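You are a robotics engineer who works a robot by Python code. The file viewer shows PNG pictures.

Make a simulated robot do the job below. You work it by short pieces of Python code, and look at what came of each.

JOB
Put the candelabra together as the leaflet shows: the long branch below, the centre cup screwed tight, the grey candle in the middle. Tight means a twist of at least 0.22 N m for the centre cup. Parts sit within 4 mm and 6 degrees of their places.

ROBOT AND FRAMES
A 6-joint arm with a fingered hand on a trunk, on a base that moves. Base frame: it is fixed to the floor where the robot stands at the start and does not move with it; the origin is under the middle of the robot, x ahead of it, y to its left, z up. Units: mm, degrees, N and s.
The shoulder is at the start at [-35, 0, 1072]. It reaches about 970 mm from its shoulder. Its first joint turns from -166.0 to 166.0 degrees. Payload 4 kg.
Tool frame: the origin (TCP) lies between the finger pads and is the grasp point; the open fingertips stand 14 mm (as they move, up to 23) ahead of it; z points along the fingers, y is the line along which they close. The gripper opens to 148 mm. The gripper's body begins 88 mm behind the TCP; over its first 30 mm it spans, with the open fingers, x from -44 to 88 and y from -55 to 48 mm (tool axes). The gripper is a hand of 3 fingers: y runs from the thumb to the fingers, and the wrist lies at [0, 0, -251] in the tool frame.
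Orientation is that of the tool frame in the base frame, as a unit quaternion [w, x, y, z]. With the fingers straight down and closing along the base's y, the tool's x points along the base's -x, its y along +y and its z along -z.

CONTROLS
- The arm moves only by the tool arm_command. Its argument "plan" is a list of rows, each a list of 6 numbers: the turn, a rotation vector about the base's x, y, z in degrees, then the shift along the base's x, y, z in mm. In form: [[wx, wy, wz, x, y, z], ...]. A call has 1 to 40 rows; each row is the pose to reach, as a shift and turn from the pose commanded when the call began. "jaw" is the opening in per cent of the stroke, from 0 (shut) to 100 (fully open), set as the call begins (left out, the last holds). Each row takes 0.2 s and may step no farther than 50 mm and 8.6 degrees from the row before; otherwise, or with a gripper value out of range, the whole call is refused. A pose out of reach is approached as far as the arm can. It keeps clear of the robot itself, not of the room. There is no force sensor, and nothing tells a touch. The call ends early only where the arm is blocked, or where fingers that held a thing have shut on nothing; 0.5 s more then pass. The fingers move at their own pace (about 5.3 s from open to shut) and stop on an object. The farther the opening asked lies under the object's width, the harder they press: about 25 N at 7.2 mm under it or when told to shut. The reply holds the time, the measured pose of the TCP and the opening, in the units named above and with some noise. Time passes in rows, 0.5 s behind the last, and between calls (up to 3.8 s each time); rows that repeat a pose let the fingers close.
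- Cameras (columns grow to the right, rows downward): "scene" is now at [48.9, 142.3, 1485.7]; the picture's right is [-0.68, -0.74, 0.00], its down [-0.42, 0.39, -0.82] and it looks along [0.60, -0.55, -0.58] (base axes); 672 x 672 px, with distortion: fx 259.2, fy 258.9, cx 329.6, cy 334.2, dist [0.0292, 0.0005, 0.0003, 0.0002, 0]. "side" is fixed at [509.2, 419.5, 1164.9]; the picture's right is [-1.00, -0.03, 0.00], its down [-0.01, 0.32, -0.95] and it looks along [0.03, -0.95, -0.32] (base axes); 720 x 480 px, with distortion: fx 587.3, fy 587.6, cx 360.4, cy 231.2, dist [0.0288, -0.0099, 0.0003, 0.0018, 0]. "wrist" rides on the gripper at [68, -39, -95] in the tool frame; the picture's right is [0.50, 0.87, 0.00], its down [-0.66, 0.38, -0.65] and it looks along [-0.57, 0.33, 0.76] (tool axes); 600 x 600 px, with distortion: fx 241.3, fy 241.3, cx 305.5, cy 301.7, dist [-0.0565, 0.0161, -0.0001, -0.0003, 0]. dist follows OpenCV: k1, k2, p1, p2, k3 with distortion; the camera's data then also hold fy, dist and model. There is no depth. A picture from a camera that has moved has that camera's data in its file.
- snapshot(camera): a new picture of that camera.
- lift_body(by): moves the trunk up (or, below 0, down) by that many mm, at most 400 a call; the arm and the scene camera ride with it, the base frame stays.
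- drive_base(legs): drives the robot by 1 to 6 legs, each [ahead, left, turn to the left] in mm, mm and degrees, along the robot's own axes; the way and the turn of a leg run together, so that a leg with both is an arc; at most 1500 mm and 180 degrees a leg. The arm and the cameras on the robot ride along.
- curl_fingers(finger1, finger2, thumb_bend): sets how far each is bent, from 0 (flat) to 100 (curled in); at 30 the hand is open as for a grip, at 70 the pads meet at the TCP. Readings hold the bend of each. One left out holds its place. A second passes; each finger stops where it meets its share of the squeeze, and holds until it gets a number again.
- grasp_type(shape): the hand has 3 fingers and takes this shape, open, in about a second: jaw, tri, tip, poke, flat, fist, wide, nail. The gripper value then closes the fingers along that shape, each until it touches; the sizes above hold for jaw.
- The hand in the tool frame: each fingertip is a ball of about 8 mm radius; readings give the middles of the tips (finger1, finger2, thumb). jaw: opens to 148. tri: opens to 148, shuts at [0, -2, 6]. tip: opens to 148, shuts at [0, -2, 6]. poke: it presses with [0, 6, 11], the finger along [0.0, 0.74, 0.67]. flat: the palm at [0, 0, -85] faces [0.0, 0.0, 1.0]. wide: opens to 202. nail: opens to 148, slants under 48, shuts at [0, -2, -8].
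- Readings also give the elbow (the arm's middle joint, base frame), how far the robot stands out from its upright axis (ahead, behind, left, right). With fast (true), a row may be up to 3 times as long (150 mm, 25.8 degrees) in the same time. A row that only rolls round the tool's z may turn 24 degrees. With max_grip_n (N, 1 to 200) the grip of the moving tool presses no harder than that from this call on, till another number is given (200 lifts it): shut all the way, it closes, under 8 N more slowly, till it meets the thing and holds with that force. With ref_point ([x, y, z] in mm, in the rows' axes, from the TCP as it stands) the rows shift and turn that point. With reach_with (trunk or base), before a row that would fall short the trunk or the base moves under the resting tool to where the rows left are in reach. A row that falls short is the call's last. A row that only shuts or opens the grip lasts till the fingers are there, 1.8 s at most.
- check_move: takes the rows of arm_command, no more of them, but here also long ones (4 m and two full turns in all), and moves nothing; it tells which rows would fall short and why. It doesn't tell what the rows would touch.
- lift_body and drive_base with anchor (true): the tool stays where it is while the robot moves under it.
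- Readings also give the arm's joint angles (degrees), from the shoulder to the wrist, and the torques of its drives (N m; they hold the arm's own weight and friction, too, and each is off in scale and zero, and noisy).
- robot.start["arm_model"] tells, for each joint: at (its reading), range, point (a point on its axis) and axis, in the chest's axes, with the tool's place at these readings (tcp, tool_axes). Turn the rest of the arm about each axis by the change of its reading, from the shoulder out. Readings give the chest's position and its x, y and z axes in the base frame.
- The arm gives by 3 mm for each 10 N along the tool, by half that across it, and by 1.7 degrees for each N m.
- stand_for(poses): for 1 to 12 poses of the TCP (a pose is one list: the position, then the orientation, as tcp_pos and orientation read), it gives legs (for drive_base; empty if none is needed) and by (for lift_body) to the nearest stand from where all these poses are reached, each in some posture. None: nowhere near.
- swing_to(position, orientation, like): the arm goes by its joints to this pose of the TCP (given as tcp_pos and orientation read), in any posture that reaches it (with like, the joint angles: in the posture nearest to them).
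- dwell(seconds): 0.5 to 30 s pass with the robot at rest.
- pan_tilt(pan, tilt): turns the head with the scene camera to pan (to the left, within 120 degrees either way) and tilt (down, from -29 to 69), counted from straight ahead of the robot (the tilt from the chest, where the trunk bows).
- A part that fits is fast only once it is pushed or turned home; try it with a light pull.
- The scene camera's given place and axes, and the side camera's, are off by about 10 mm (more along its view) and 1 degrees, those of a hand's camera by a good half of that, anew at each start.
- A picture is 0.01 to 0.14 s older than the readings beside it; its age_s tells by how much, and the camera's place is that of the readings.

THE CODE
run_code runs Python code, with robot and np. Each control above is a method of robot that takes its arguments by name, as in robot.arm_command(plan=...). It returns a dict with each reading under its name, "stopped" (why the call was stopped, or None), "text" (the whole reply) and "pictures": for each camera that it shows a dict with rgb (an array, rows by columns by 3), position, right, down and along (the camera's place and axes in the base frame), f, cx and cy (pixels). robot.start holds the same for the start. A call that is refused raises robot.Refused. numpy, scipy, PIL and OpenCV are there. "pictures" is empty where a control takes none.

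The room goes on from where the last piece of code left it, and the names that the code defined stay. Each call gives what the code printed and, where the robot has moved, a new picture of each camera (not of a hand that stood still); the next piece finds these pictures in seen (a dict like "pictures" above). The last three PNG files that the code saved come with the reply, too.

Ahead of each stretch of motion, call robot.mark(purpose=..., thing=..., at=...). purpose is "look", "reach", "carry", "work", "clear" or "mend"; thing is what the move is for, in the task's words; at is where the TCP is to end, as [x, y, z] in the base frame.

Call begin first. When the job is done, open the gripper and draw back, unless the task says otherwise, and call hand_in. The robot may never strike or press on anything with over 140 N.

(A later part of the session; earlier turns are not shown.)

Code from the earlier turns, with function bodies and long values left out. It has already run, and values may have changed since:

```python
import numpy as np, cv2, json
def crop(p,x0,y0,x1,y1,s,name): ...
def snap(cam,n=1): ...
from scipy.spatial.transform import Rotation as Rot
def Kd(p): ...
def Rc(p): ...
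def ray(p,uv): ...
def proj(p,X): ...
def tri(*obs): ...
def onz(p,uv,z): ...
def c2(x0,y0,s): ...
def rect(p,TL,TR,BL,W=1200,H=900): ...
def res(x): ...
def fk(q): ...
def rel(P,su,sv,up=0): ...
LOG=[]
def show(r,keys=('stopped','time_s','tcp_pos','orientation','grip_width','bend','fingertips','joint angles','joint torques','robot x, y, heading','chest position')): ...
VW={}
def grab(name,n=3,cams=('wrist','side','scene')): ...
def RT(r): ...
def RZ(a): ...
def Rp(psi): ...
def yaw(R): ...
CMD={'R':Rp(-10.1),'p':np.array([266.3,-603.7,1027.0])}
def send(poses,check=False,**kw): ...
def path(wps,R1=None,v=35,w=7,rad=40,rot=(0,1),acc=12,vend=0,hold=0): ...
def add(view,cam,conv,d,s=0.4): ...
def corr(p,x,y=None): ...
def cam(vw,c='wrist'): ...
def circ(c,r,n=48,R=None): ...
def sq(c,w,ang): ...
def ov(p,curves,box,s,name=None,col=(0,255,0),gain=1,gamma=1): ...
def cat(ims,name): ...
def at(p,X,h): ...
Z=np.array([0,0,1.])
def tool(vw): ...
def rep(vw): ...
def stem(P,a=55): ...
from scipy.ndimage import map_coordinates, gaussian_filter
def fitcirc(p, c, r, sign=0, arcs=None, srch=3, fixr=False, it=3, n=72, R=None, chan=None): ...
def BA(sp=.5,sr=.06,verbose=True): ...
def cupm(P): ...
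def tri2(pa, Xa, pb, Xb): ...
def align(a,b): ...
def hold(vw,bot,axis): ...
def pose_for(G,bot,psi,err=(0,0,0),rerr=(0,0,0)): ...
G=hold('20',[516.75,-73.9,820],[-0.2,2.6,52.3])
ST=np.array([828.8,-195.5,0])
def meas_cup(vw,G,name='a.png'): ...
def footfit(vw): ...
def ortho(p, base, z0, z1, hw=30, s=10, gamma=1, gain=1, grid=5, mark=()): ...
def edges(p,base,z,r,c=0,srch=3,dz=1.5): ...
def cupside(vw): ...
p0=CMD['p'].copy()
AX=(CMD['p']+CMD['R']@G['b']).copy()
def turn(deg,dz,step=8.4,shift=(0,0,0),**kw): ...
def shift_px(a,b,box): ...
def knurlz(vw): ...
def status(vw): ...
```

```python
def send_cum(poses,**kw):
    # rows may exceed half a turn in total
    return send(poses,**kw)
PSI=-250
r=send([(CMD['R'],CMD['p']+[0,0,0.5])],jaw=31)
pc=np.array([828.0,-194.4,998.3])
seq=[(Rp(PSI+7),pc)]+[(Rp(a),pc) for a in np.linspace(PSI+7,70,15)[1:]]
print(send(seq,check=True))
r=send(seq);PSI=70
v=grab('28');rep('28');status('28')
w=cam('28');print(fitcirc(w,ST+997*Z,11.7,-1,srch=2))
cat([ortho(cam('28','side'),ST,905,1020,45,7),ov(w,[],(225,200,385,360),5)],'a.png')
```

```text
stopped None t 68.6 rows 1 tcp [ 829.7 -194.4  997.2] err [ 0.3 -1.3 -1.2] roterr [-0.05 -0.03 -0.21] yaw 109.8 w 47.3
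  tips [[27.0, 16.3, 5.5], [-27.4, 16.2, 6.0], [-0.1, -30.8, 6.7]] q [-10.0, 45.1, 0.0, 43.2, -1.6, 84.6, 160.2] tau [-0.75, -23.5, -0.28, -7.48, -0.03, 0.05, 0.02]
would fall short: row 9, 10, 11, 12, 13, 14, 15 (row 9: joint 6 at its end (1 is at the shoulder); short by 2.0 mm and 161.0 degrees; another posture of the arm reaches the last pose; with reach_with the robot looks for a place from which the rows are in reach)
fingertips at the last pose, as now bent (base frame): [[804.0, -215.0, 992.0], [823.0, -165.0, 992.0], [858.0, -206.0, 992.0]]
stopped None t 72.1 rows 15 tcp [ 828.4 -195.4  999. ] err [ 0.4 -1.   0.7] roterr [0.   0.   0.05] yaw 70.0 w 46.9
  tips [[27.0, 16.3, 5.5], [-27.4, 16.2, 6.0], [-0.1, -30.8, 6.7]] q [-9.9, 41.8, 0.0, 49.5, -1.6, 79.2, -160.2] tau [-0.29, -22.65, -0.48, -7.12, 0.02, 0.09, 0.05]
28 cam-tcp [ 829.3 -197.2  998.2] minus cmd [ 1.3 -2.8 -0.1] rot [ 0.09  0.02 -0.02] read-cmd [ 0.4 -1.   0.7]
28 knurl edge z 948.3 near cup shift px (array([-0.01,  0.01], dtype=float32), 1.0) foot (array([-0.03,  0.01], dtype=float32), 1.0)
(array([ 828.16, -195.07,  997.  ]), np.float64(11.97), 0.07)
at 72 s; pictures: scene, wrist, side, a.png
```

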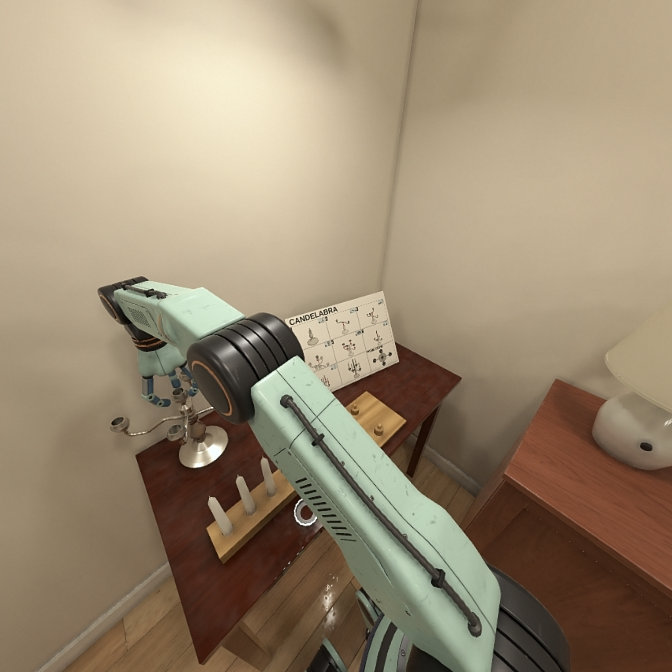

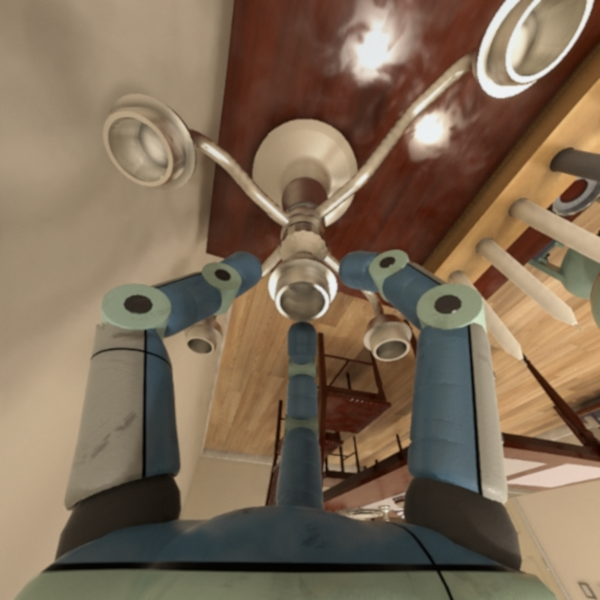

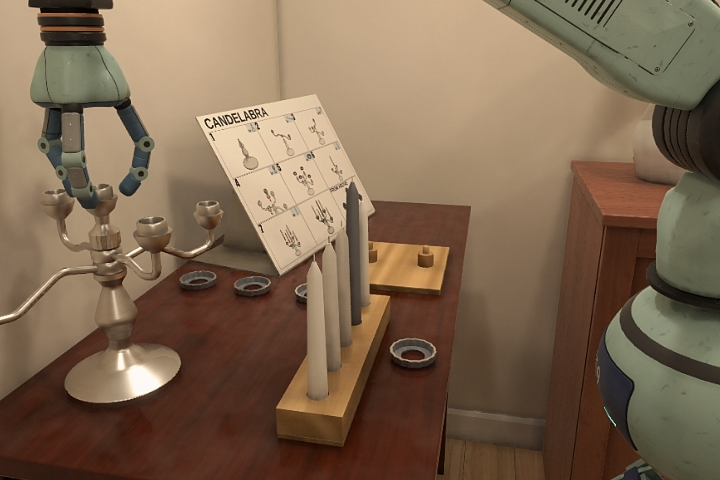

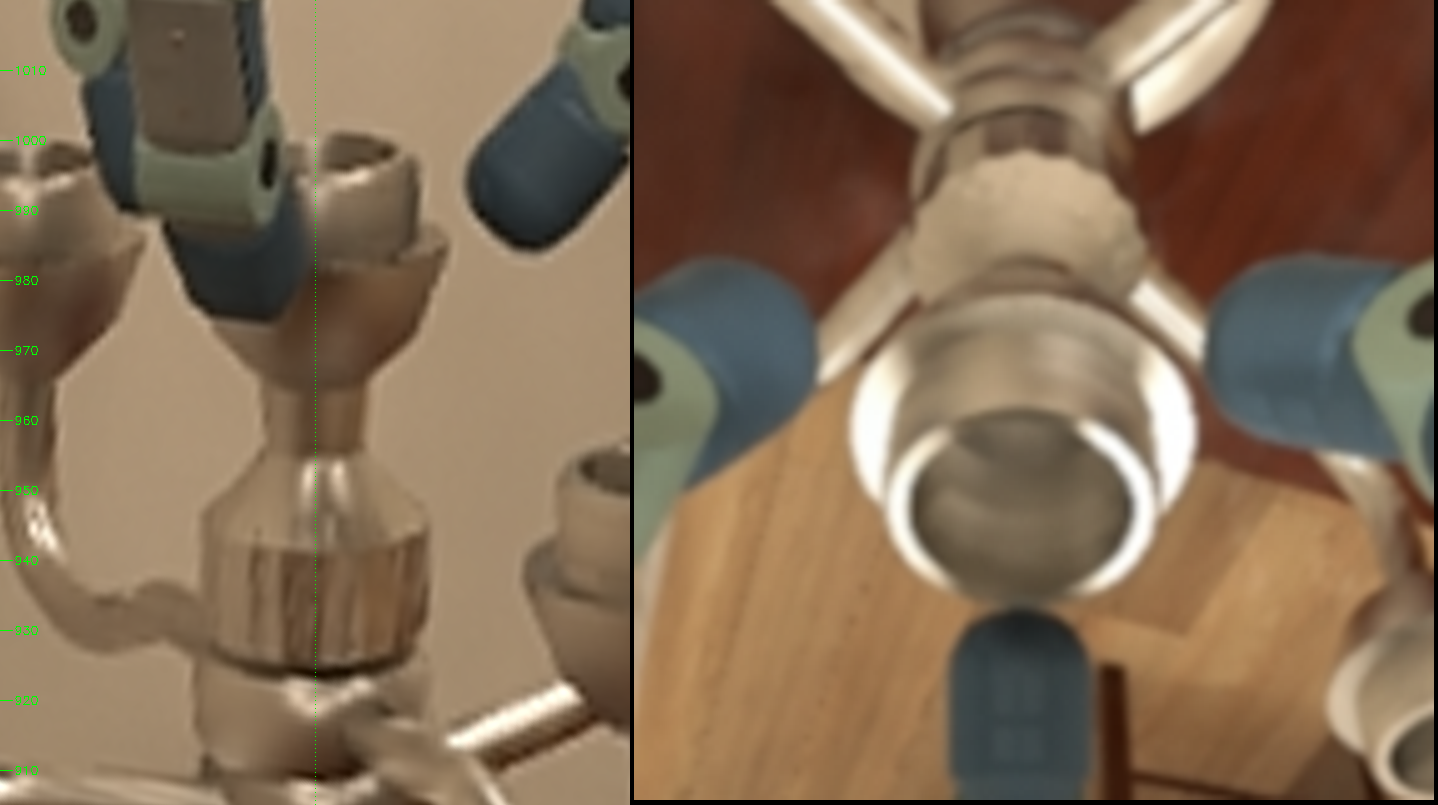

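```python
def send(poses,check=False,**kw):
    rows=[];prev=np.zeros(3)
    for R,p in poses:
        rv=Rot.from_matrix(R@CMD['R'].T).as_rotvec(degrees=True);n=np.linalg.norm(rv)
        if n>1e-6:
            alt=rv*(1-360/n)
            if np.linalg.norm(alt-prev)<np.linalg.norm(rv-prev): rv=alt
        prev=rv;rows.append(np.r_[rv,np.array(p)-CMD['p']].round(3).tolist())
    if check: return robot.check_move(plan=rows)['text'].split('\n')[0]
    r=robot.arm_command(plan=rows,**kw);LOG.append(r)
    if not r['stopped']: CMD['R'],CMD['p']=poses[-1][0].copy(),np.array(poses[-1][1],float)
    r['cmd']=(CMD['R'].copy(),CMD['p'].copy())
    R,t=RT(r)
    print('stopped',r['stopped'],'t',r['time_s'],'rows',len(rows),'tcp',t,'err',(t-CMD['p']).round(1),'roterr',Rot.from_matrix(R@CMD['R'].T).as_rotvec(degrees=True).round(2),'yaw %.1f'%yaw(R),'w',r['grip_width'])
    print('  tips',r['fingertips'],'q',r['joint angles'],'tau',r['joint torques'])
    if r['stopped']: print(r['text']);raise RuntimeError('stopped')
    return r
def go(poses,**kw):
    c=send(poses,check=True)
    if not c.startswith('every'): raise RuntimeError(c)
    return send(poses,**kw)
def roll(deg,dz=0,step=20,shift=(0,0,0),**kw):
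    global PSI
    n=int(np.ceil(abs(deg)/step));p0=CMD['p'].copy()
    r=send([(Rp(PSI+deg*i/n),p0+(np.array(shift)+dz*Z)*i/n) for i in range(1,n+1)],**kw);PSI+=deg;return r
r=send([(CMD['R'],CMD['p']+[-0.3,1.1,-0.2])]*6,jaw=0)
v=grab('29');rep('29');status('29')
```

```text
stopped None t 73.7 rows 6 tcp [ 827.2 -194.6  998.4] err [-0.5 -1.3  0.3] roterr [-0.07  0.09 -0.36] yaw 69.6 w 24.9
  tips [[18.3, 9.9, 6.0], [-16.8, 8.9, 6.2], [-0.1, -19.0, 5.7]] q [-10.0, 41.8, 0.0, 49.3, -1.7, 79.4, -159.8] tau [-0.79, -21.29, 0.07, -6.52, -0.1, 0.02, 0.04]
29 cam-tcp [ 829.1 -196.1  998.9] minus cmd [ 1.4 -2.8  0.8] rot [ 0.09  0.11 -0.16] read-cmd [-0.5 -1.3  0.3]
29 knurl edge z 941.3 near cup shift px (array([-0.03,  0.01], dtype=float32), 1.0) foot (array([-0.03,  0.01], dtype=float32), 1.0)
at 74 s; pictures: scene, wrist, side
```

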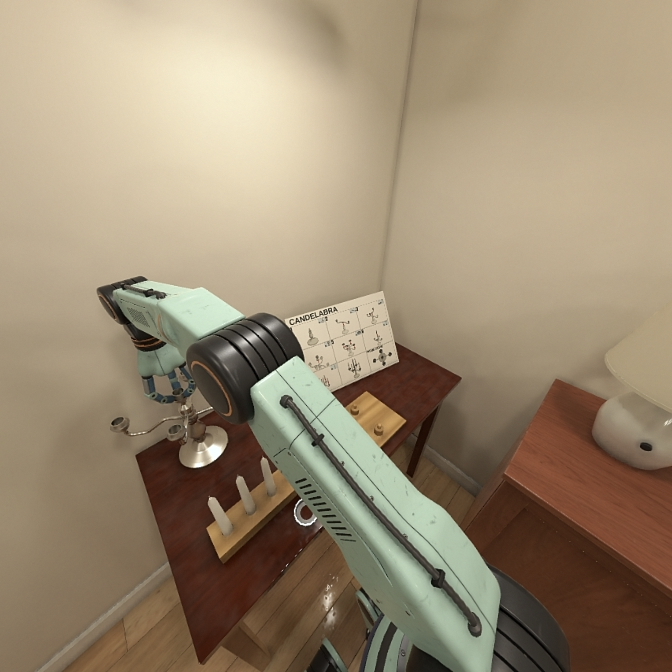

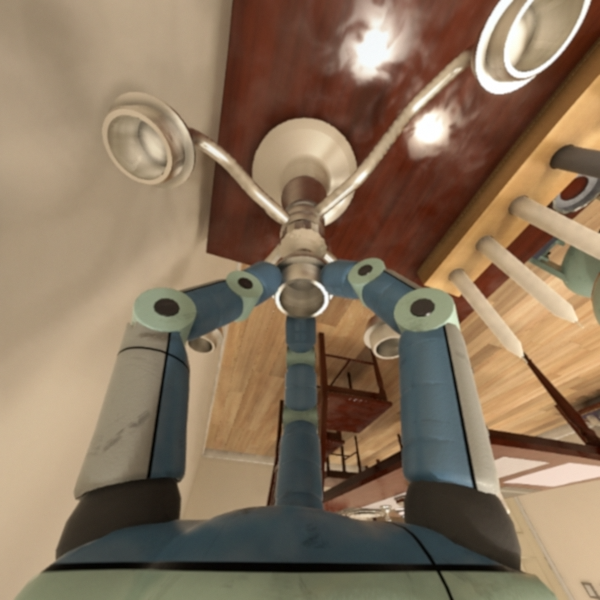

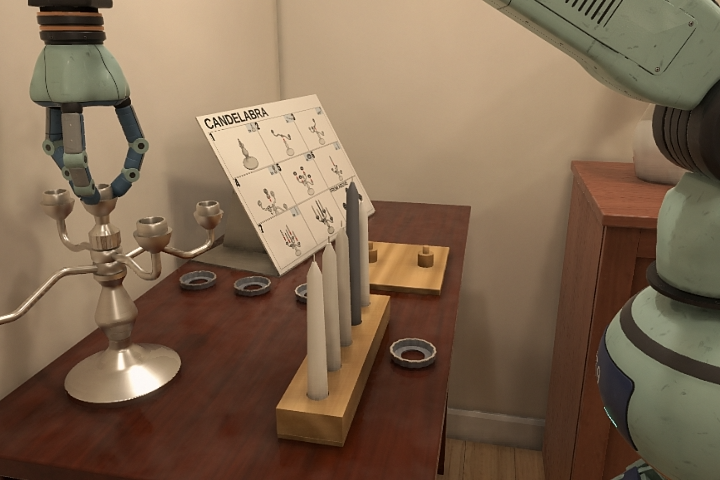

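```python
def quick(r):
    s=r['pictures'].get('side') or snap('side');a=shift_px(VW['25']['side'],s,(132,212,175,262));print('   near cup',a);return a
for deg in (-160,-55,-40,-35,-35):
    r=roll(deg,deg/360*1.25,shift=(0,-0.8*deg/-325,0));a=quick(r)
    if abs(r['joint torques'][6])>0.13 or a is None or abs(a[0]).max()>1.0: break
v=grab('30');rep('30');status('30');print(PSI)
cat([ortho(cam('29','side'),ST,905,1020,28,8),ortho(cam('30','side'),ST,905,1020,28,8)],'a.png')
```

```text
stopped None t 75.9 rows 8 tcp [ 827.5 -197.   999.2] err [-0.2 -3.3  1.7] roterr [ 0.08 -0.08 -0.32] yaw -90.3 w 25.0
  tips [[18.9, 8.9, 6.1], [-16.8, 8.9, 6.2], [0.0, -19.1, 5.5]] q [-9.8, 41.5, 0.0, 50.0, -1.7, 78.7, 0.1] tau [-2.56, -19.02, -0.36, -5.12, 0.97, 0.13, -0.01]
   near cup (array([-0.02, -0.03], dtype=float32), 0.99)
stopped None t 76.9 rows 3 tcp [ 826.2 -196.2  999.6] err [-1.5 -2.4  2.2] roterr [-0.18 -0.18 -0.2 ] yaw -145.2 w 25.0
  tips [[17.5, 10.4, 5.5], [-16.8, 8.9, 6.2], [0.0, -19.1, 5.5]] q [-9.9, 41.4, 0.0, 50.2, -1.9, 78.8, 55.3] tau [-3.15, -20.65, -0.48, -7.09, 1.0, -0.93, 0.01]
   near cup (array([-0.06, -0.02], dtype=float32), 1.0)
stopped None t 78.1 rows 2 tcp [ 826.1 -195.3  997.9] err [-1.6 -1.4  0.7] roterr [-0.46 -0.09 -0.27] yaw 174.7 w 24.8
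  tips [[17.5, 10.4, 5.5], [-17.3, 9.5, 5.2], [0.0, -19.1, 5.5]] q [-10.1, 41.5, 0.0, 50.1, -2.2, 78.8, 95.5] tau [-0.83, -19.79, -0.29, -7.27, 0.3, -1.47, 0.08]
   near cup (array([-0.03,  0.01], dtype=float32), 1.0)
stopped None t 78.8 rows 2 tcp [ 826.7 -194.   998.6] err [-1.   0.   1.5] roterr [-0.47  0.05  0.01] yaw 140.0 w 24.8
  tips [[17.5, 10.4, 5.5], [-17.3, 9.5, 5.2], [0.0, -19.1, 5.5]] q [-10.1, 41.7, 0.0, 49.8, -2.1, 79.1, 130.3] tau [1.31, -19.6, -0.34, -6.67, -0.42, -0.97, 0.09]
   near cup (array([-0.05, -0.01], dtype=float32), 0.99)
stopped None t 79.6 rows 2 tcp [ 827.2 -193.5  998.5] err [-0.5  0.6  1.5] roterr [-0.02  0.16 -0.3 ] yaw 104.7 w 24.8
  tips [[17.5, 10.4, 5.5], [-16.2, 8.7, 6.4], [0.0, -19.1, 5.5]] q [-10.1, 41.7, 0.0, 49.6, -1.9, 79.3, 165.3] tau [0.77, -18.93, -0.49, -5.8, -0.38, 0.08, 0.03]
   near cup (array([-0.01, -0.02], dtype=float32), 0.99)
30 cam-tcp [ 828.9 -195.2  998.5] minus cmd [ 1.2 -1.1  1.6] rot [-0.14  0.28 -0.08] read-cmd [-0.5  0.6  1.5]
30 knurl edge z 940.1 near cup shift px (array([-0.01, -0.02], dtype=float32), 0.99) foot (array([-0.05,  0.02], dtype=float32), 1.0)
-255
at 80 s; pictures: scene, wrist, side, a.png
```

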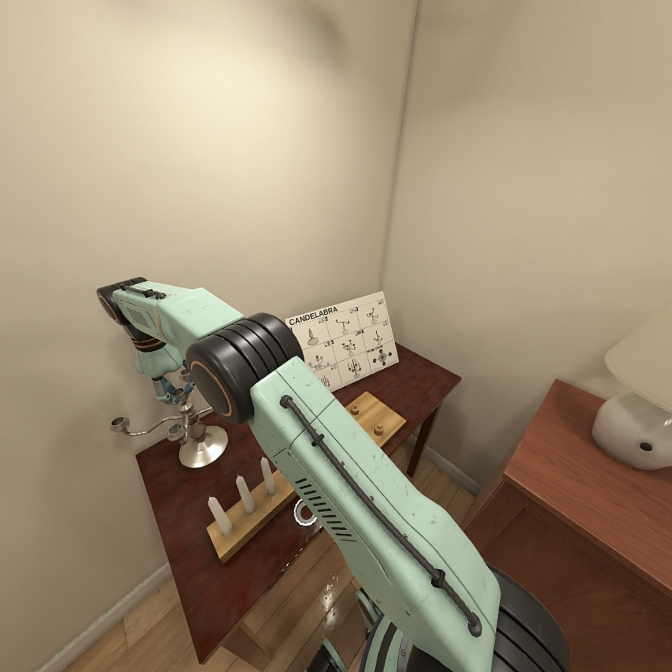

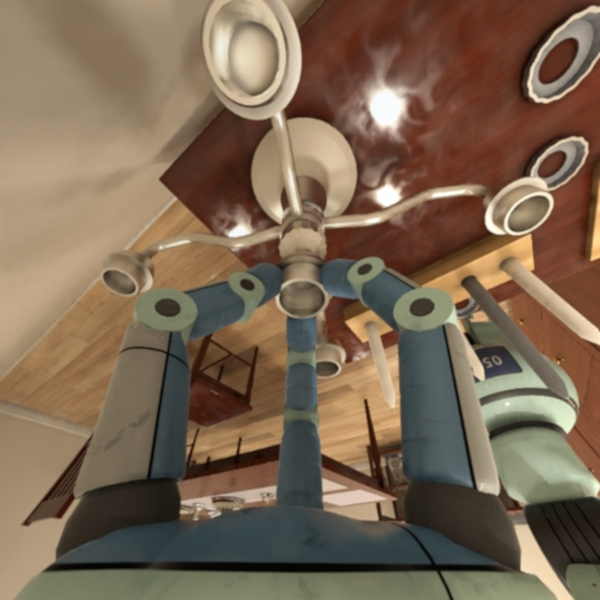

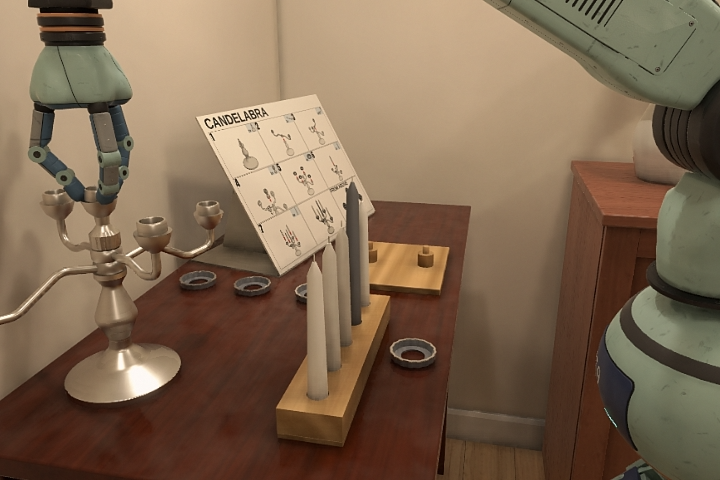

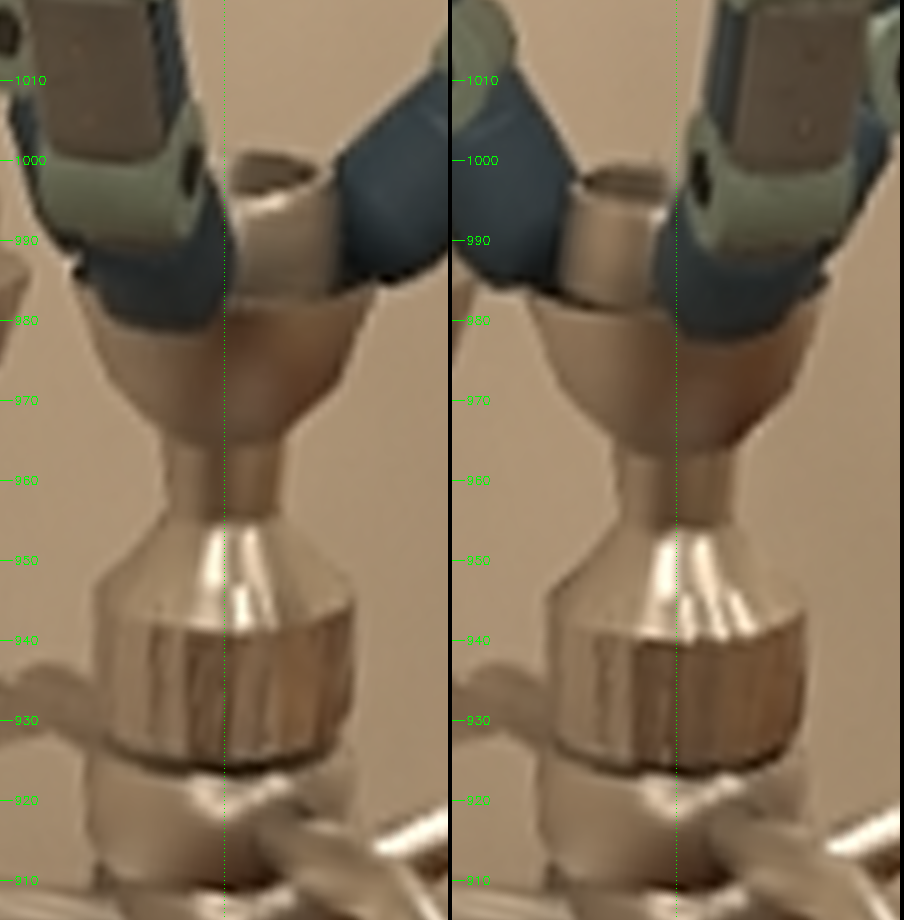

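```python
r=send([(CMD['R'],CMD['p']+[0,0,0.5])],jaw=31)
r=roll(230,step=23.1,shift=np.array([827.7,-194.8,997.4])-CMD['p'])
v=grab('31');rep('31');print(fitcirc(cam('31'),ST+996*Z,11.7,-1,srch=2))
r=send([(CMD['R'],CMD['p'])]*5,jaw=0)
TQ=[]
for deg in (-30,-20,-20,-20,-20):
    r=roll(deg,deg/360*1.25,step=12,shift=(-0.1,-0.15,0));a=quick(r);TQ.append((PSI,r['joint torques'][6]))
    if abs(r['joint torques'][6])>0.14 or a is None or abs(a[0]).max()>1.0: break
v=grab('32');rep('32');status('32');print(TQ)
cat([ortho(cam('31','side'),ST,905,1020,28,8),ortho(cam('32','side'),ST,905,1020,28,8)],'a.png')
```

```text
stopped None t 80.6 rows 1 tcp [ 827.  -195.4  998. ] err [-0.7 -1.3  0.5] roterr [ 0.09 -0.07 -0.21] yaw 104.8 w 48.4
  tips [[28.2, 16.3, 6.2], [-28.4, 16.3, 5.8], [-0.2, -32.2, 6.3]] q [-9.9, 41.5, 0.0, 50.3, -1.7, 78.6, 165.0] tau [-0.36, -23.47, 0.07, -6.72, 0.01, -0.16, 0.02]
stopped None t 83.0 rows 10 tcp [ 828.5 -195.5  997.1] err [ 0.8 -0.7 -0.3] roterr [ 0.01 -0.47  0.18] yaw -24.8 w 47.2
  tips [[27.2, 15.8, 6.7], [-27.3, 15.4, 5.2], [0.3, -31.2, 5.5]] q [-9.9, 41.5, 0.0, 50.3, -1.7, 78.4, -65.2] tau [-0.98, -23.37, -0.22, -6.71, -0.12, -0.05, 0.03]
31 cam-tcp [ 829.1 -194.4  996.8] minus cmd [ 1.4  0.4 -0.6] rot [ 0.08 -0.23  0.04] read-cmd [ 0.8 -0.7 -0.3]
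(array([ 830.54, -194.12,  996.  ]), np.float64(12.13), 0.06)
stopped None t 85.5 rows 5 tcp [ 829.2 -195.7  998.3] err [ 1.5 -0.9  0.9] roterr [ 0.15 -0.39 -0.29] yaw -25.3 w 24.7
  tips [[16.5, 10.5, 6.2], [-17.4, 9.8, 4.9], [-0.1, -18.9, 6.1]] q [-9.8, 41.4, 0.0, 50.2, -1.5, 78.5, -64.9] tau [-1.17, -20.97, -0.29, -5.88, 0.14, 0.04, 0.0]
stopped None t 86.6 rows 3 tcp [ 827.1 -196.1  998.2] err [-0.5 -1.1  0.9] roterr [ 0.25 -0.26 -0.13] yaw -55.1 w 24.7
  tips [[17.5, 9.4, 5.9], [-16.6, 11.9, 5.8], [0.3, -19.1, 4.9]] q [-9.7, 41.5, 0.0, 50.1, -1.4, 78.6, -35.2] tau [-2.07, -21.93, 0.02, -5.67, 0.61, 0.34, 0.07]
   near cup (array([-0.01,  0.02], dtype=float32), 1.0)
stopped None t 87.5 rows 2 tcp [ 826.9 -196.3  998.1] err [-0.6 -1.2  0.9] roterr [ 0.22 -0.46 -0.05] yaw -75.0 w 24.7
  tips [[17.5, 9.4, 5.9], [-16.0, 10.2, 5.0], [0.3, -19.1, 4.9]] q [-9.7, 41.4, 0.0, 50.2, -1.4, 78.4, -15.2] tau [-2.03, -21.39, -0.57, -6.52, 0.54, -0.39, 0.01]
   near cup (array([-0.05, -0.01], dtype=float32), 0.99)
stopped None t 88.2 rows 2 tcp [ 827.1 -196.1  997.9] err [-0.3 -0.8  0.7] roterr [-0.1  -0.4  -0.11] yaw -95.1 w 24.7
  tips [[17.5, 9.4, 5.9], [-17.1, 9.7, 4.7], [0.3, -19.1, 4.9]] q [-9.8, 41.3, 0.0, 50.6, -1.7, 78.2, 4.9] tau [-2.36, -21.14, -0.39, -7.46, 0.34, -0.58, 0.04]
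   near cup (array([-0.08,  0.  ], dtype=float32), 0.99)
stopped None t 88.9 rows 2 tcp [ 826.6 -195.9  997.9] err [-0.7 -0.5  0.8] roterr [-0.26 -0.44 -0.07] yaw -115.1 w 24.7
  tips [[17.5, 9.4, 5.9], [-17.1, 9.7, 4.7], [0.8, -17.6, 5.5]] q [-9.9, 41.1, 0.0, 50.9, -1.9, 78.0, 25.1] tau [-1.74, -21.76, -0.42, -6.78, 0.37, -0.64, -0.01]
   near cup (array([-0.06, -0.02], dtype=float32), 0.99)
stopped None t 89.6 rows 2 tcp [ 826.9 -197.1  998. ] err [-0.3 -1.5  1. ] roterr [-0.23 -0.34 -0.08] yaw -135.1 w 24.7
  tips [[17.1, 9.9, 6.0], [-17.1, 9.7, 4.7], [0.8, -17.6, 5.5]] q [-9.9, 41.2, 0.0, 50.7, -1.9, 78.2, 45.1] tau [0.53, -21.9, 0.08, -7.84, -0.02, -1.0, -0.02]
   near cup (array([-0.07,  0.  ], dtype=float32), 0.99)
32 cam-tcp [ 828.6 -195.1  998.4] minus cmd [1.4 0.5 1.4] rot [-0.25 -0.43 -0.05] read-cmd [-0.3 -1.5  1. ]
32 knurl edge z 939.7 near cup shift px (array([-0.07,  0.  ], dtype=float32), 0.99) foot (array([-0.05,  0.01], dtype=float32), 1.0)
[(-55, 0.07), (-75, 0.01), (-95, 0.04), (-115, -0.01), (-135, -0.02)]
at 90 s; pictures: scene, wrist, side, a.png
```

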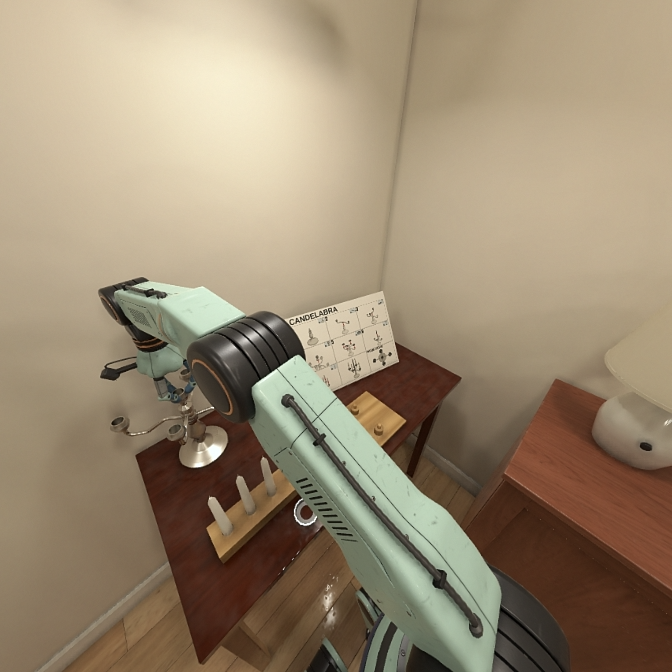

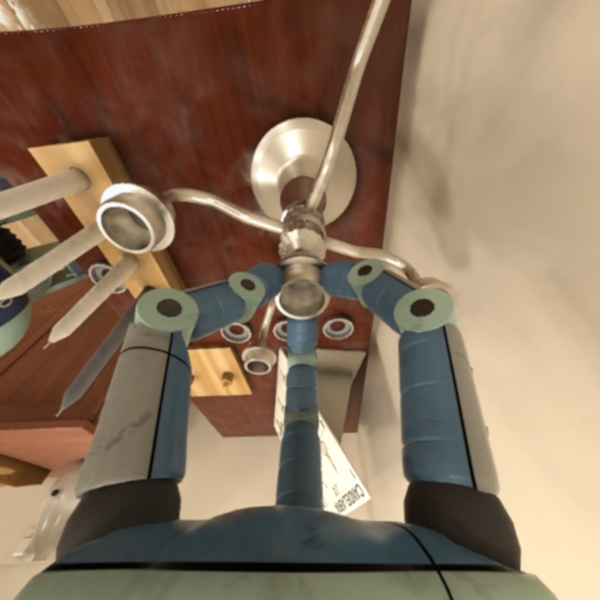

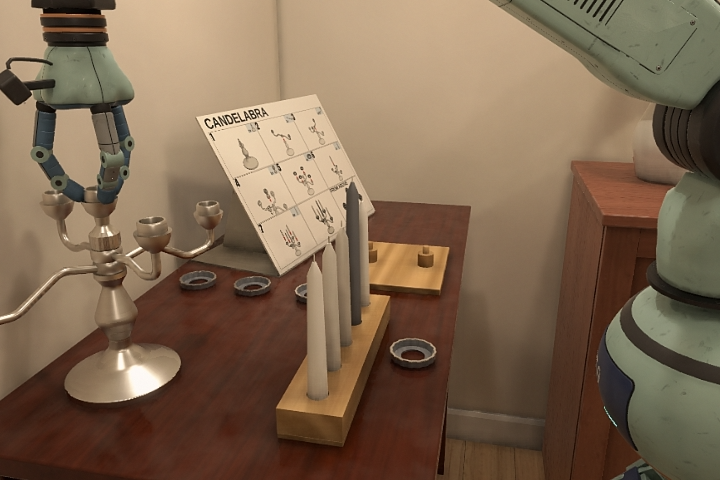

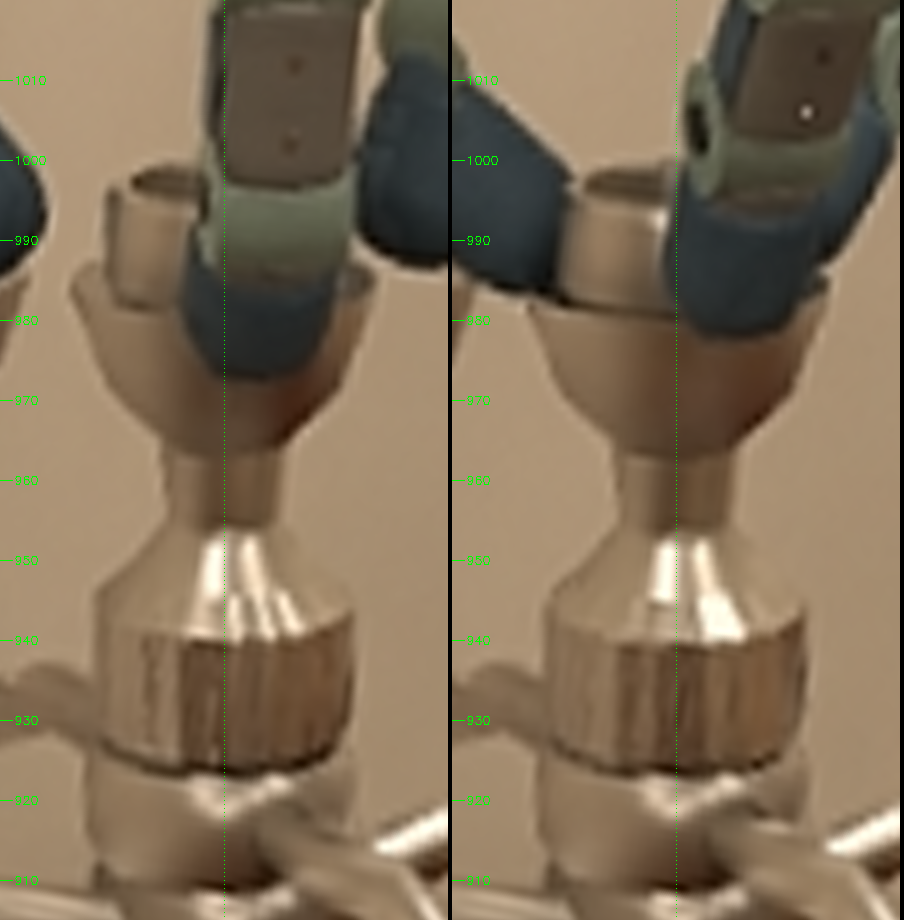

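```python
for deg in (-21,-21,-21,-21,-21,-18):
    r=roll(deg,deg/360*1.0,step=12,shift=(0,0.2,0));a=quick(r);TQ.append((PSI,r['joint torques'][6]))
    if abs(r['joint torques'][6])>0.14 or a is None or abs(a[0]).max()>1.0: break
v=grab('33');rep('33');status('33');print(TQ)
cat([ortho(cam('32','side'),ST,905,1020,28,8),ortho(cam('33','side'),ST,905,1020,28,8)],'a.png')
```

```text
stopped None t 90.3 rows 2 tcp [ 825.5 -195.6  997.9] err [-1.7 -0.2  0.9] roterr [-0.22 -0.05  0.01] yaw -156.0 w 24.3
  tips [[17.4, 10.9, 5.3], [-17.1, 9.7, 4.7], [0.8, -17.6, 5.5]] q [-10.0, 41.5, 0.0, 50.2, -2.0, 78.8, 66.1] tau [0.28, -20.93, -0.31, -6.96, -0.15, -0.19, 0.07]
   near cup (array([-0.09,  0.  ], dtype=float32), 0.99)
stopped None t 91.1 rows 2 tcp [ 825.5 -195.4  997.9] err [-1.7 -0.2  1. ] roterr [-0.24  0.22 -0.25] yaw -177.3 w 24.3
  tips [[17.4, 10.9, 5.3], [-17.1, 9.7, 4.7], [0.8, -17.6, 5.5]] q [-10.0, 41.6, 0.0, 49.9, -1.9, 79.1, 87.1] tau [0.83, -21.37, -0.2, -6.36, -0.35, -0.35, -0.01]
   near cup (array([-0.06,  0.03], dtype=float32), 0.99)
stopped None t 91.9 rows 2 tcp [ 826.5 -194.5  998.3] err [-0.7  0.5  1.5] roterr [-0.55  0.2  -0.06] yaw 161.9 w 24.3
  tips [[17.4, 10.9, 5.3], [-17.0, 9.7, 6.3], [0.8, -17.6, 5.5]] q [-10.1, 41.7, 0.0, 49.8, -2.3, 79.2, 108.4] tau [0.99, -21.41, 0.1, -6.28, -0.43, -0.13, 0.08]
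   near cup (array([-0.08,  0.02], dtype=float32), 0.99)
stopped None t 92.6 rows 2 tcp [ 826.8 -194.3  998.3] err [-0.4  0.5  1.5] roterr [-0.29  0.22 -0.01] yaw 141.0 w 24.3
  tips [[17.4, 10.9, 5.3], [-17.0, 9.7, 6.3], [0.8, -17.6, 5.5]] q [-10.1, 41.7, 0.0, 49.8, -1.9, 79.1, 129.1] tau [1.5, -19.89, -0.09, -5.89, -0.34, -0.19, -0.01]
   near cup (array([-0.04,  0.02], dtype=float32), 0.99)
stopped None t 93.4 rows 2 tcp [ 827.3 -194.8  996.9] err [ 0.1 -0.2  0.2] roterr [-0.18  0.37 -0.  ] yaw 120.0 w 24.3
  tips [[17.4, 10.9, 5.3], [-17.0, 9.7, 6.3], [0.8, -17.6, 5.5]] q [-10.0, 41.9, 0.0, 49.3, -1.8, 79.6, 150.2] tau [0.22, -20.56, -0.45, -4.58, -0.04, 0.19, 0.02]
   near cup (array([-0.02, -0.  ], dtype=float32), 0.99)
stopped None t 94.3 rows 2 tcp [ 827.5 -194.9  996.8] err [ 0.3 -0.5  0.1] roterr [-0.02  0.16 -0.07] yaw 101.9 w 24.3
  tips [[17.4, 10.9, 5.3], [-17.0, 9.7, 6.3], [0.8, -17.6, 5.5]] q [-10.0, 41.7, 0.0, 49.6, -1.7, 79.2, 168.0] tau [1.24, -20.63, 0.04, -4.87, -0.34, 0.81, 0.11]
   near cup (array([-0.02,  0.  ], dtype=float32), 1.0)
33 cam-tcp [ 830.1 -196.8  997.2] minus cmd [ 2.9 -2.5  0.5] rot [-0.07  0.19 -0.05] read-cmd [ 0.3 -0.5  0.1]
33 knurl edge z 939.3 near cup shift px (array([-0.01,  0.  ], dtype=float32), 1.0) foot (array([-0.05,  0.01], dtype=float32), 1.0)
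[(-55, 0.07), (-75, 0.01), (-95, 0.04), (-115, -0.01), (-135, -0.02), (-156, 0.07), (-177, -0.01), (-198, 0.08), (-219, -0.01), (-240, 0.02), (-258, 0.11)]
at 94 s; pictures: scene, wrist, side, a.png
```

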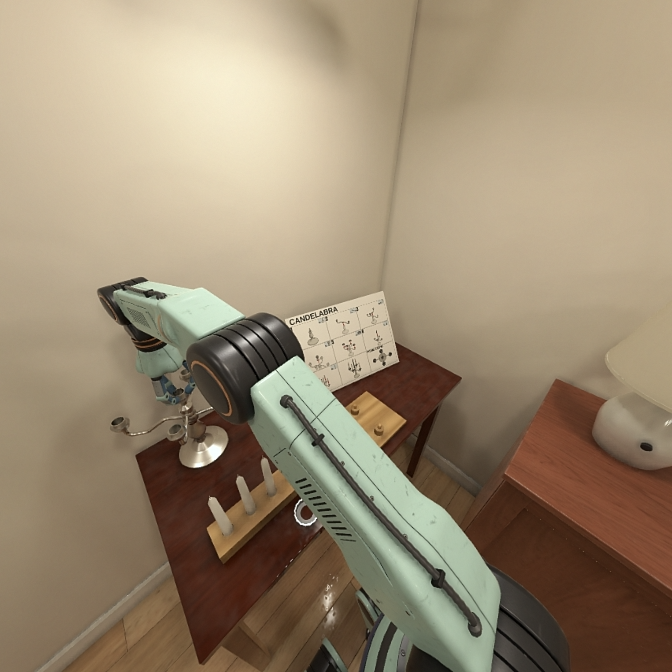

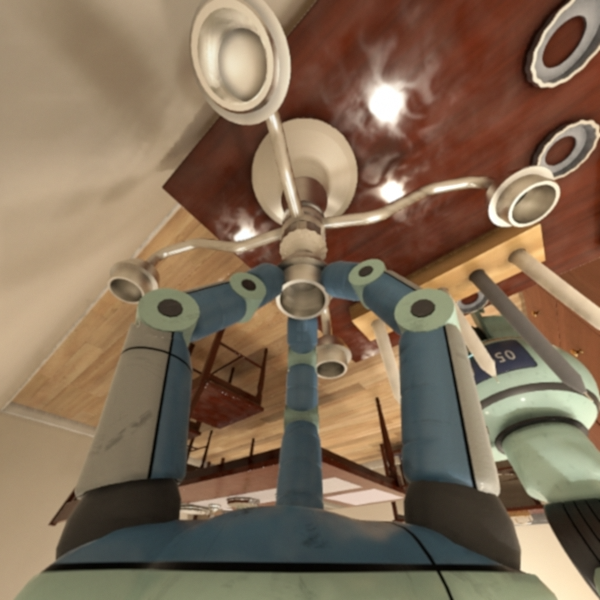

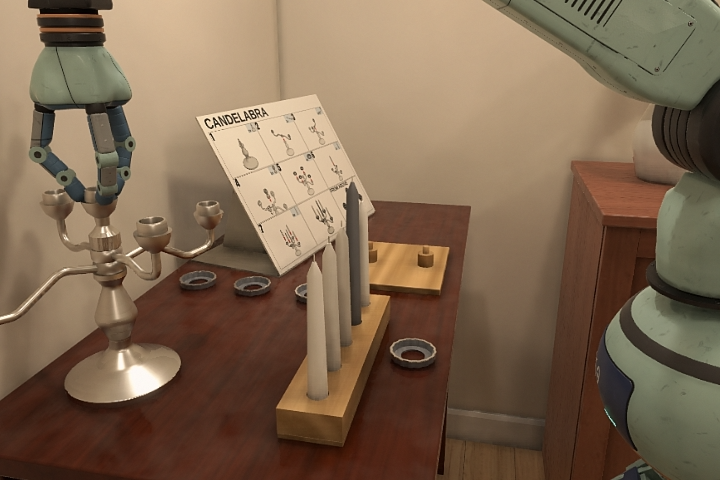

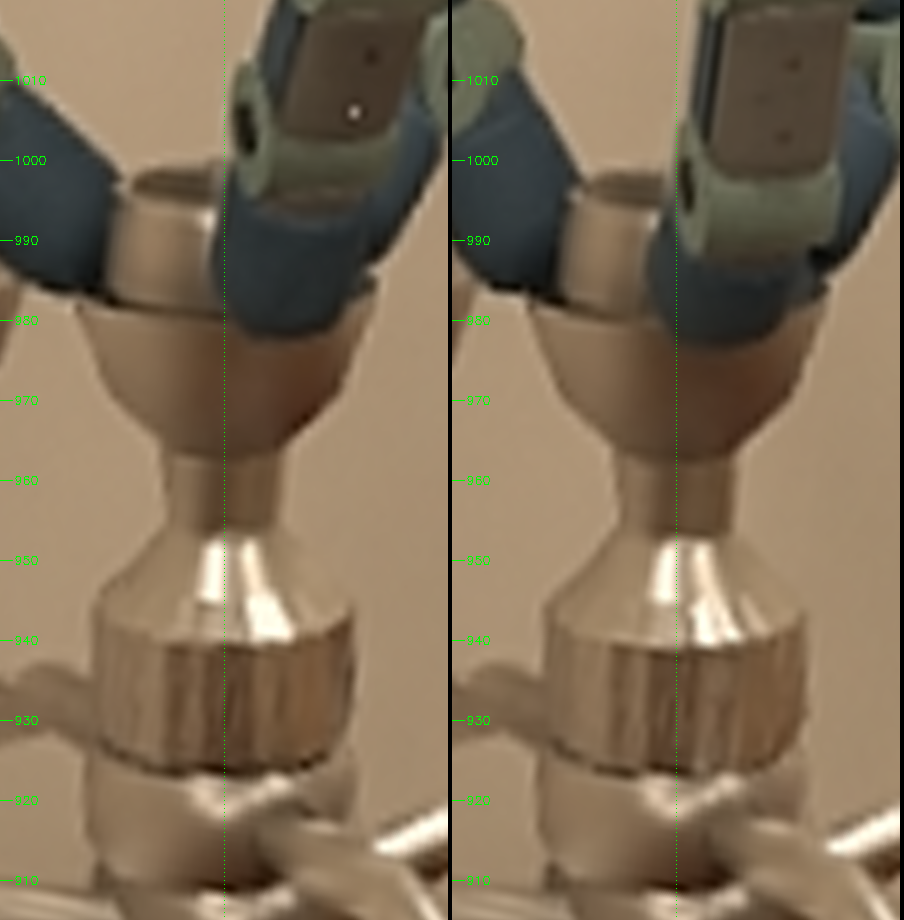

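```python
r=send([(CMD['R'],CMD['p']+[0,0,0.5])],jaw=31)
r=roll(184,step=23.1,shift=np.array([827.6,-195.3,996.6])-CMD['p'])
v=grab('34');rep('34')
r=send([(CMD['R'],CMD['p'])]*3,jaw=0)
TQ=[]
for deg in (-15,-15,-15,-15,-15,-15):
    r=roll(deg,deg/360*1.0,step=8);a=quick(r);TQ.append((PSI,r['joint torques'][6]))
    if abs(r['joint torques'][6])>0.17 or a is None or abs(a[0]).max()>1.0: break
v=grab('35');rep('35');status('35');print(TQ)
cat([ortho(cam('34','side'),ST,905,1020,28,8),ortho(cam('35','side'),ST,905,1020,28,8)],'a.png')
```

```text
stopped None t 95.6 rows 1 tcp [ 826.4 -194.8  996.6] err [-0.8 -0.4 -0.6] roterr [-0.09  0.07  0.02] yaw 102.0 w 47.5
  tips [[27.0, 15.9, 6.2], [-27.1, 15.9, 6.3], [0.1, -30.6, 6.1]] q [-10.0, 41.5, 0.0, 50.3, -1.8, 78.7, 168.0] tau [-0.69, -23.23, -0.04, -7.17, -0.02, 0.0, 0.0]
stopped None t 97.6 rows 8 tcp [ 827.4 -196.1  995.3] err [-0.2 -0.8 -1.3] roterr [0.16 0.02 0.01] yaw -74.0 w 47.3
  tips [[27.0, 15.9, 6.2], [-27.1, 15.9, 6.3], [0.1, -30.6, 6.1]] q [-9.8, 41.7, 0.0, 50.1, -1.5, 78.7, -16.3] tau [-0.72, -22.84, -0.29, -7.09, -0.1, 0.15, 0.03]
34 cam-tcp [ 829.6 -195.8  995. ] minus cmd [ 2.  -0.5 -1.6] rot [0.14 0.01 0.08] read-cmd [-0.2 -0.8 -1.3]
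stopped None t 99.5 rows 3 tcp [ 828.1 -195.5  997.5] err [ 0.5 -0.2  0.9] roterr [ 0.09 -0.07 -0.15] yaw -74.2 w 26.4
  tips [[16.7, 11.3, 5.4], [-17.8, 10.0, 5.4], [-0.2, -18.7, 5.6]] q [-9.8, 41.6, 0.0, 50.1, -1.5, 78.7, -15.9] tau [-0.8, -21.68, -0.33, -5.68, -0.02, -0.04, 0.02]
stopped None t 100.4 rows 2 tcp [ 827.9 -195.9  997.6] err [ 0.3 -0.6  1. ] roterr [-0.16 -0.16 -0.03] yaw -89.0 w 25.3
  tips [[17.7, 9.9, 4.9], [-17.2, 11.1, 5.6], [-0.2, -18.7, 5.6]] q [-9.9, 41.4, 0.0, 50.3, -1.8, 78.5, -1.1] tau [-0.42, -21.6, -0.44, -6.21, 0.1, 0.06, 0.02]
   near cup (array([-0.05,  0.03], dtype=float32), 0.99)
stopped None t 101.3 rows 2 tcp [ 827.9 -195.7  997.5] err [ 0.3 -0.4  1. ] roterr [-0.06 -0.48 -0.06] yaw -104.1 w 25.5
  tips [[17.7, 9.9, 4.9], [-17.2, 11.1, 5.6], [0.4, -19.3, 5.4]] q [-9.9, 41.4, 0.0, 50.5, -1.8, 78.3, 14.1] tau [-1.78, -21.9, -0.26, -6.79, 0.4, -0.56, 0.09]
   near cup (array([-0.04, -0.02], dtype=float32), 0.99)
stopped None t 102.1 rows 2 tcp [ 827.7 -195.5  997.5] err [ 0.1 -0.2  1. ] roterr [-0.2  -0.12 -0.07] yaw -119.1 w 25.4
  tips [[17.7, 9.9, 4.9], [-17.2, 11.1, 5.6], [0.7, -17.9, 4.8]] q [-10.0, 41.5, 0.0, 50.2, -1.9, 78.6, 29.1] tau [-0.81, -21.65, 0.07, -6.31, 0.28, -0.56, 0.09]
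   near cup (array([-0.06,  0.01], dtype=float32), 0.99)
stopped None t 102.9 rows 2 tcp [ 827.6 -195.3  997.5] err [0.  0.  1.1] roterr [-0.32 -0.13 -0.2 ] yaw -134.2 w 25.4
  tips [[17.7, 9.9, 4.9], [-17.2, 11.1, 5.6], [0.7, -17.9, 4.8]] q [-10.0, 41.5, 0.0, 50.4, -2.0, 78.5, 44.4] tau [-1.25, -21.29, -0.15, -7.3, 0.55, -0.69, 0.04]
   near cup (array([-0.08,  0.  ], dtype=float32), 0.99)
stopped None t 103.6 rows 2 tcp [ 826.3 -195.   997.6] err [-1.3  0.3  1.2] roterr [-0.66 -0.18  0.1 ] yaw -148.9 w 25.4
  tips [[17.3, 11.4, 4.8], [-16.9, 9.9, 4.5], [0.7, -17.9, 4.8]] q [-10.2, 41.5, 0.0, 50.3, -2.4, 78.6, 59.3] tau [-1.16, -21.3, -0.16, -6.55, 0.37, -0.6, -0.01]
   near cup (array([-0.09,  0.  ], dtype=float32), 0.99)
stopped None t 104.3 rows 2 tcp [ 826.2 -195.1  997.6] err [-1.4  0.2  1.2] roterr [-0.23 -0.03  0.21] yaw -163.8 w 25.4
  tips [[17.3, 11.4, 4.8], [-16.9, 9.9, 4.5], [0.7, -17.9, 4.8]] q [-10.0, 41.5, 0.0, 50.2, -1.9, 78.6, 73.9] tau [0.78, -20.7, -0.15, -6.65, -0.21, -0.25, 0.01]
   near cup (array([-0.08,  0.02], dtype=float32), 0.99)
35 cam-tcp [ 829.  -195.5  997. ] minus cmd [ 1.4 -0.2  0.7] rot [-0.19 -0.06  0.07] read-cmd [-1.4  0.2  1.2]
35 knurl edge z 938.9 near cup shift px (array([-0.1 ,  0.02], dtype=float32), 0.99) foot (array([-0.09,  0.03], dtype=float32), 1.0)
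[(-89, 0.02), (-104, 0.09), (-119, 0.09), (-134, 0.04), (-149, -0.01), (-164, 0.01)]
at 104 s; pictures: scene, wrist, side, a.png
```

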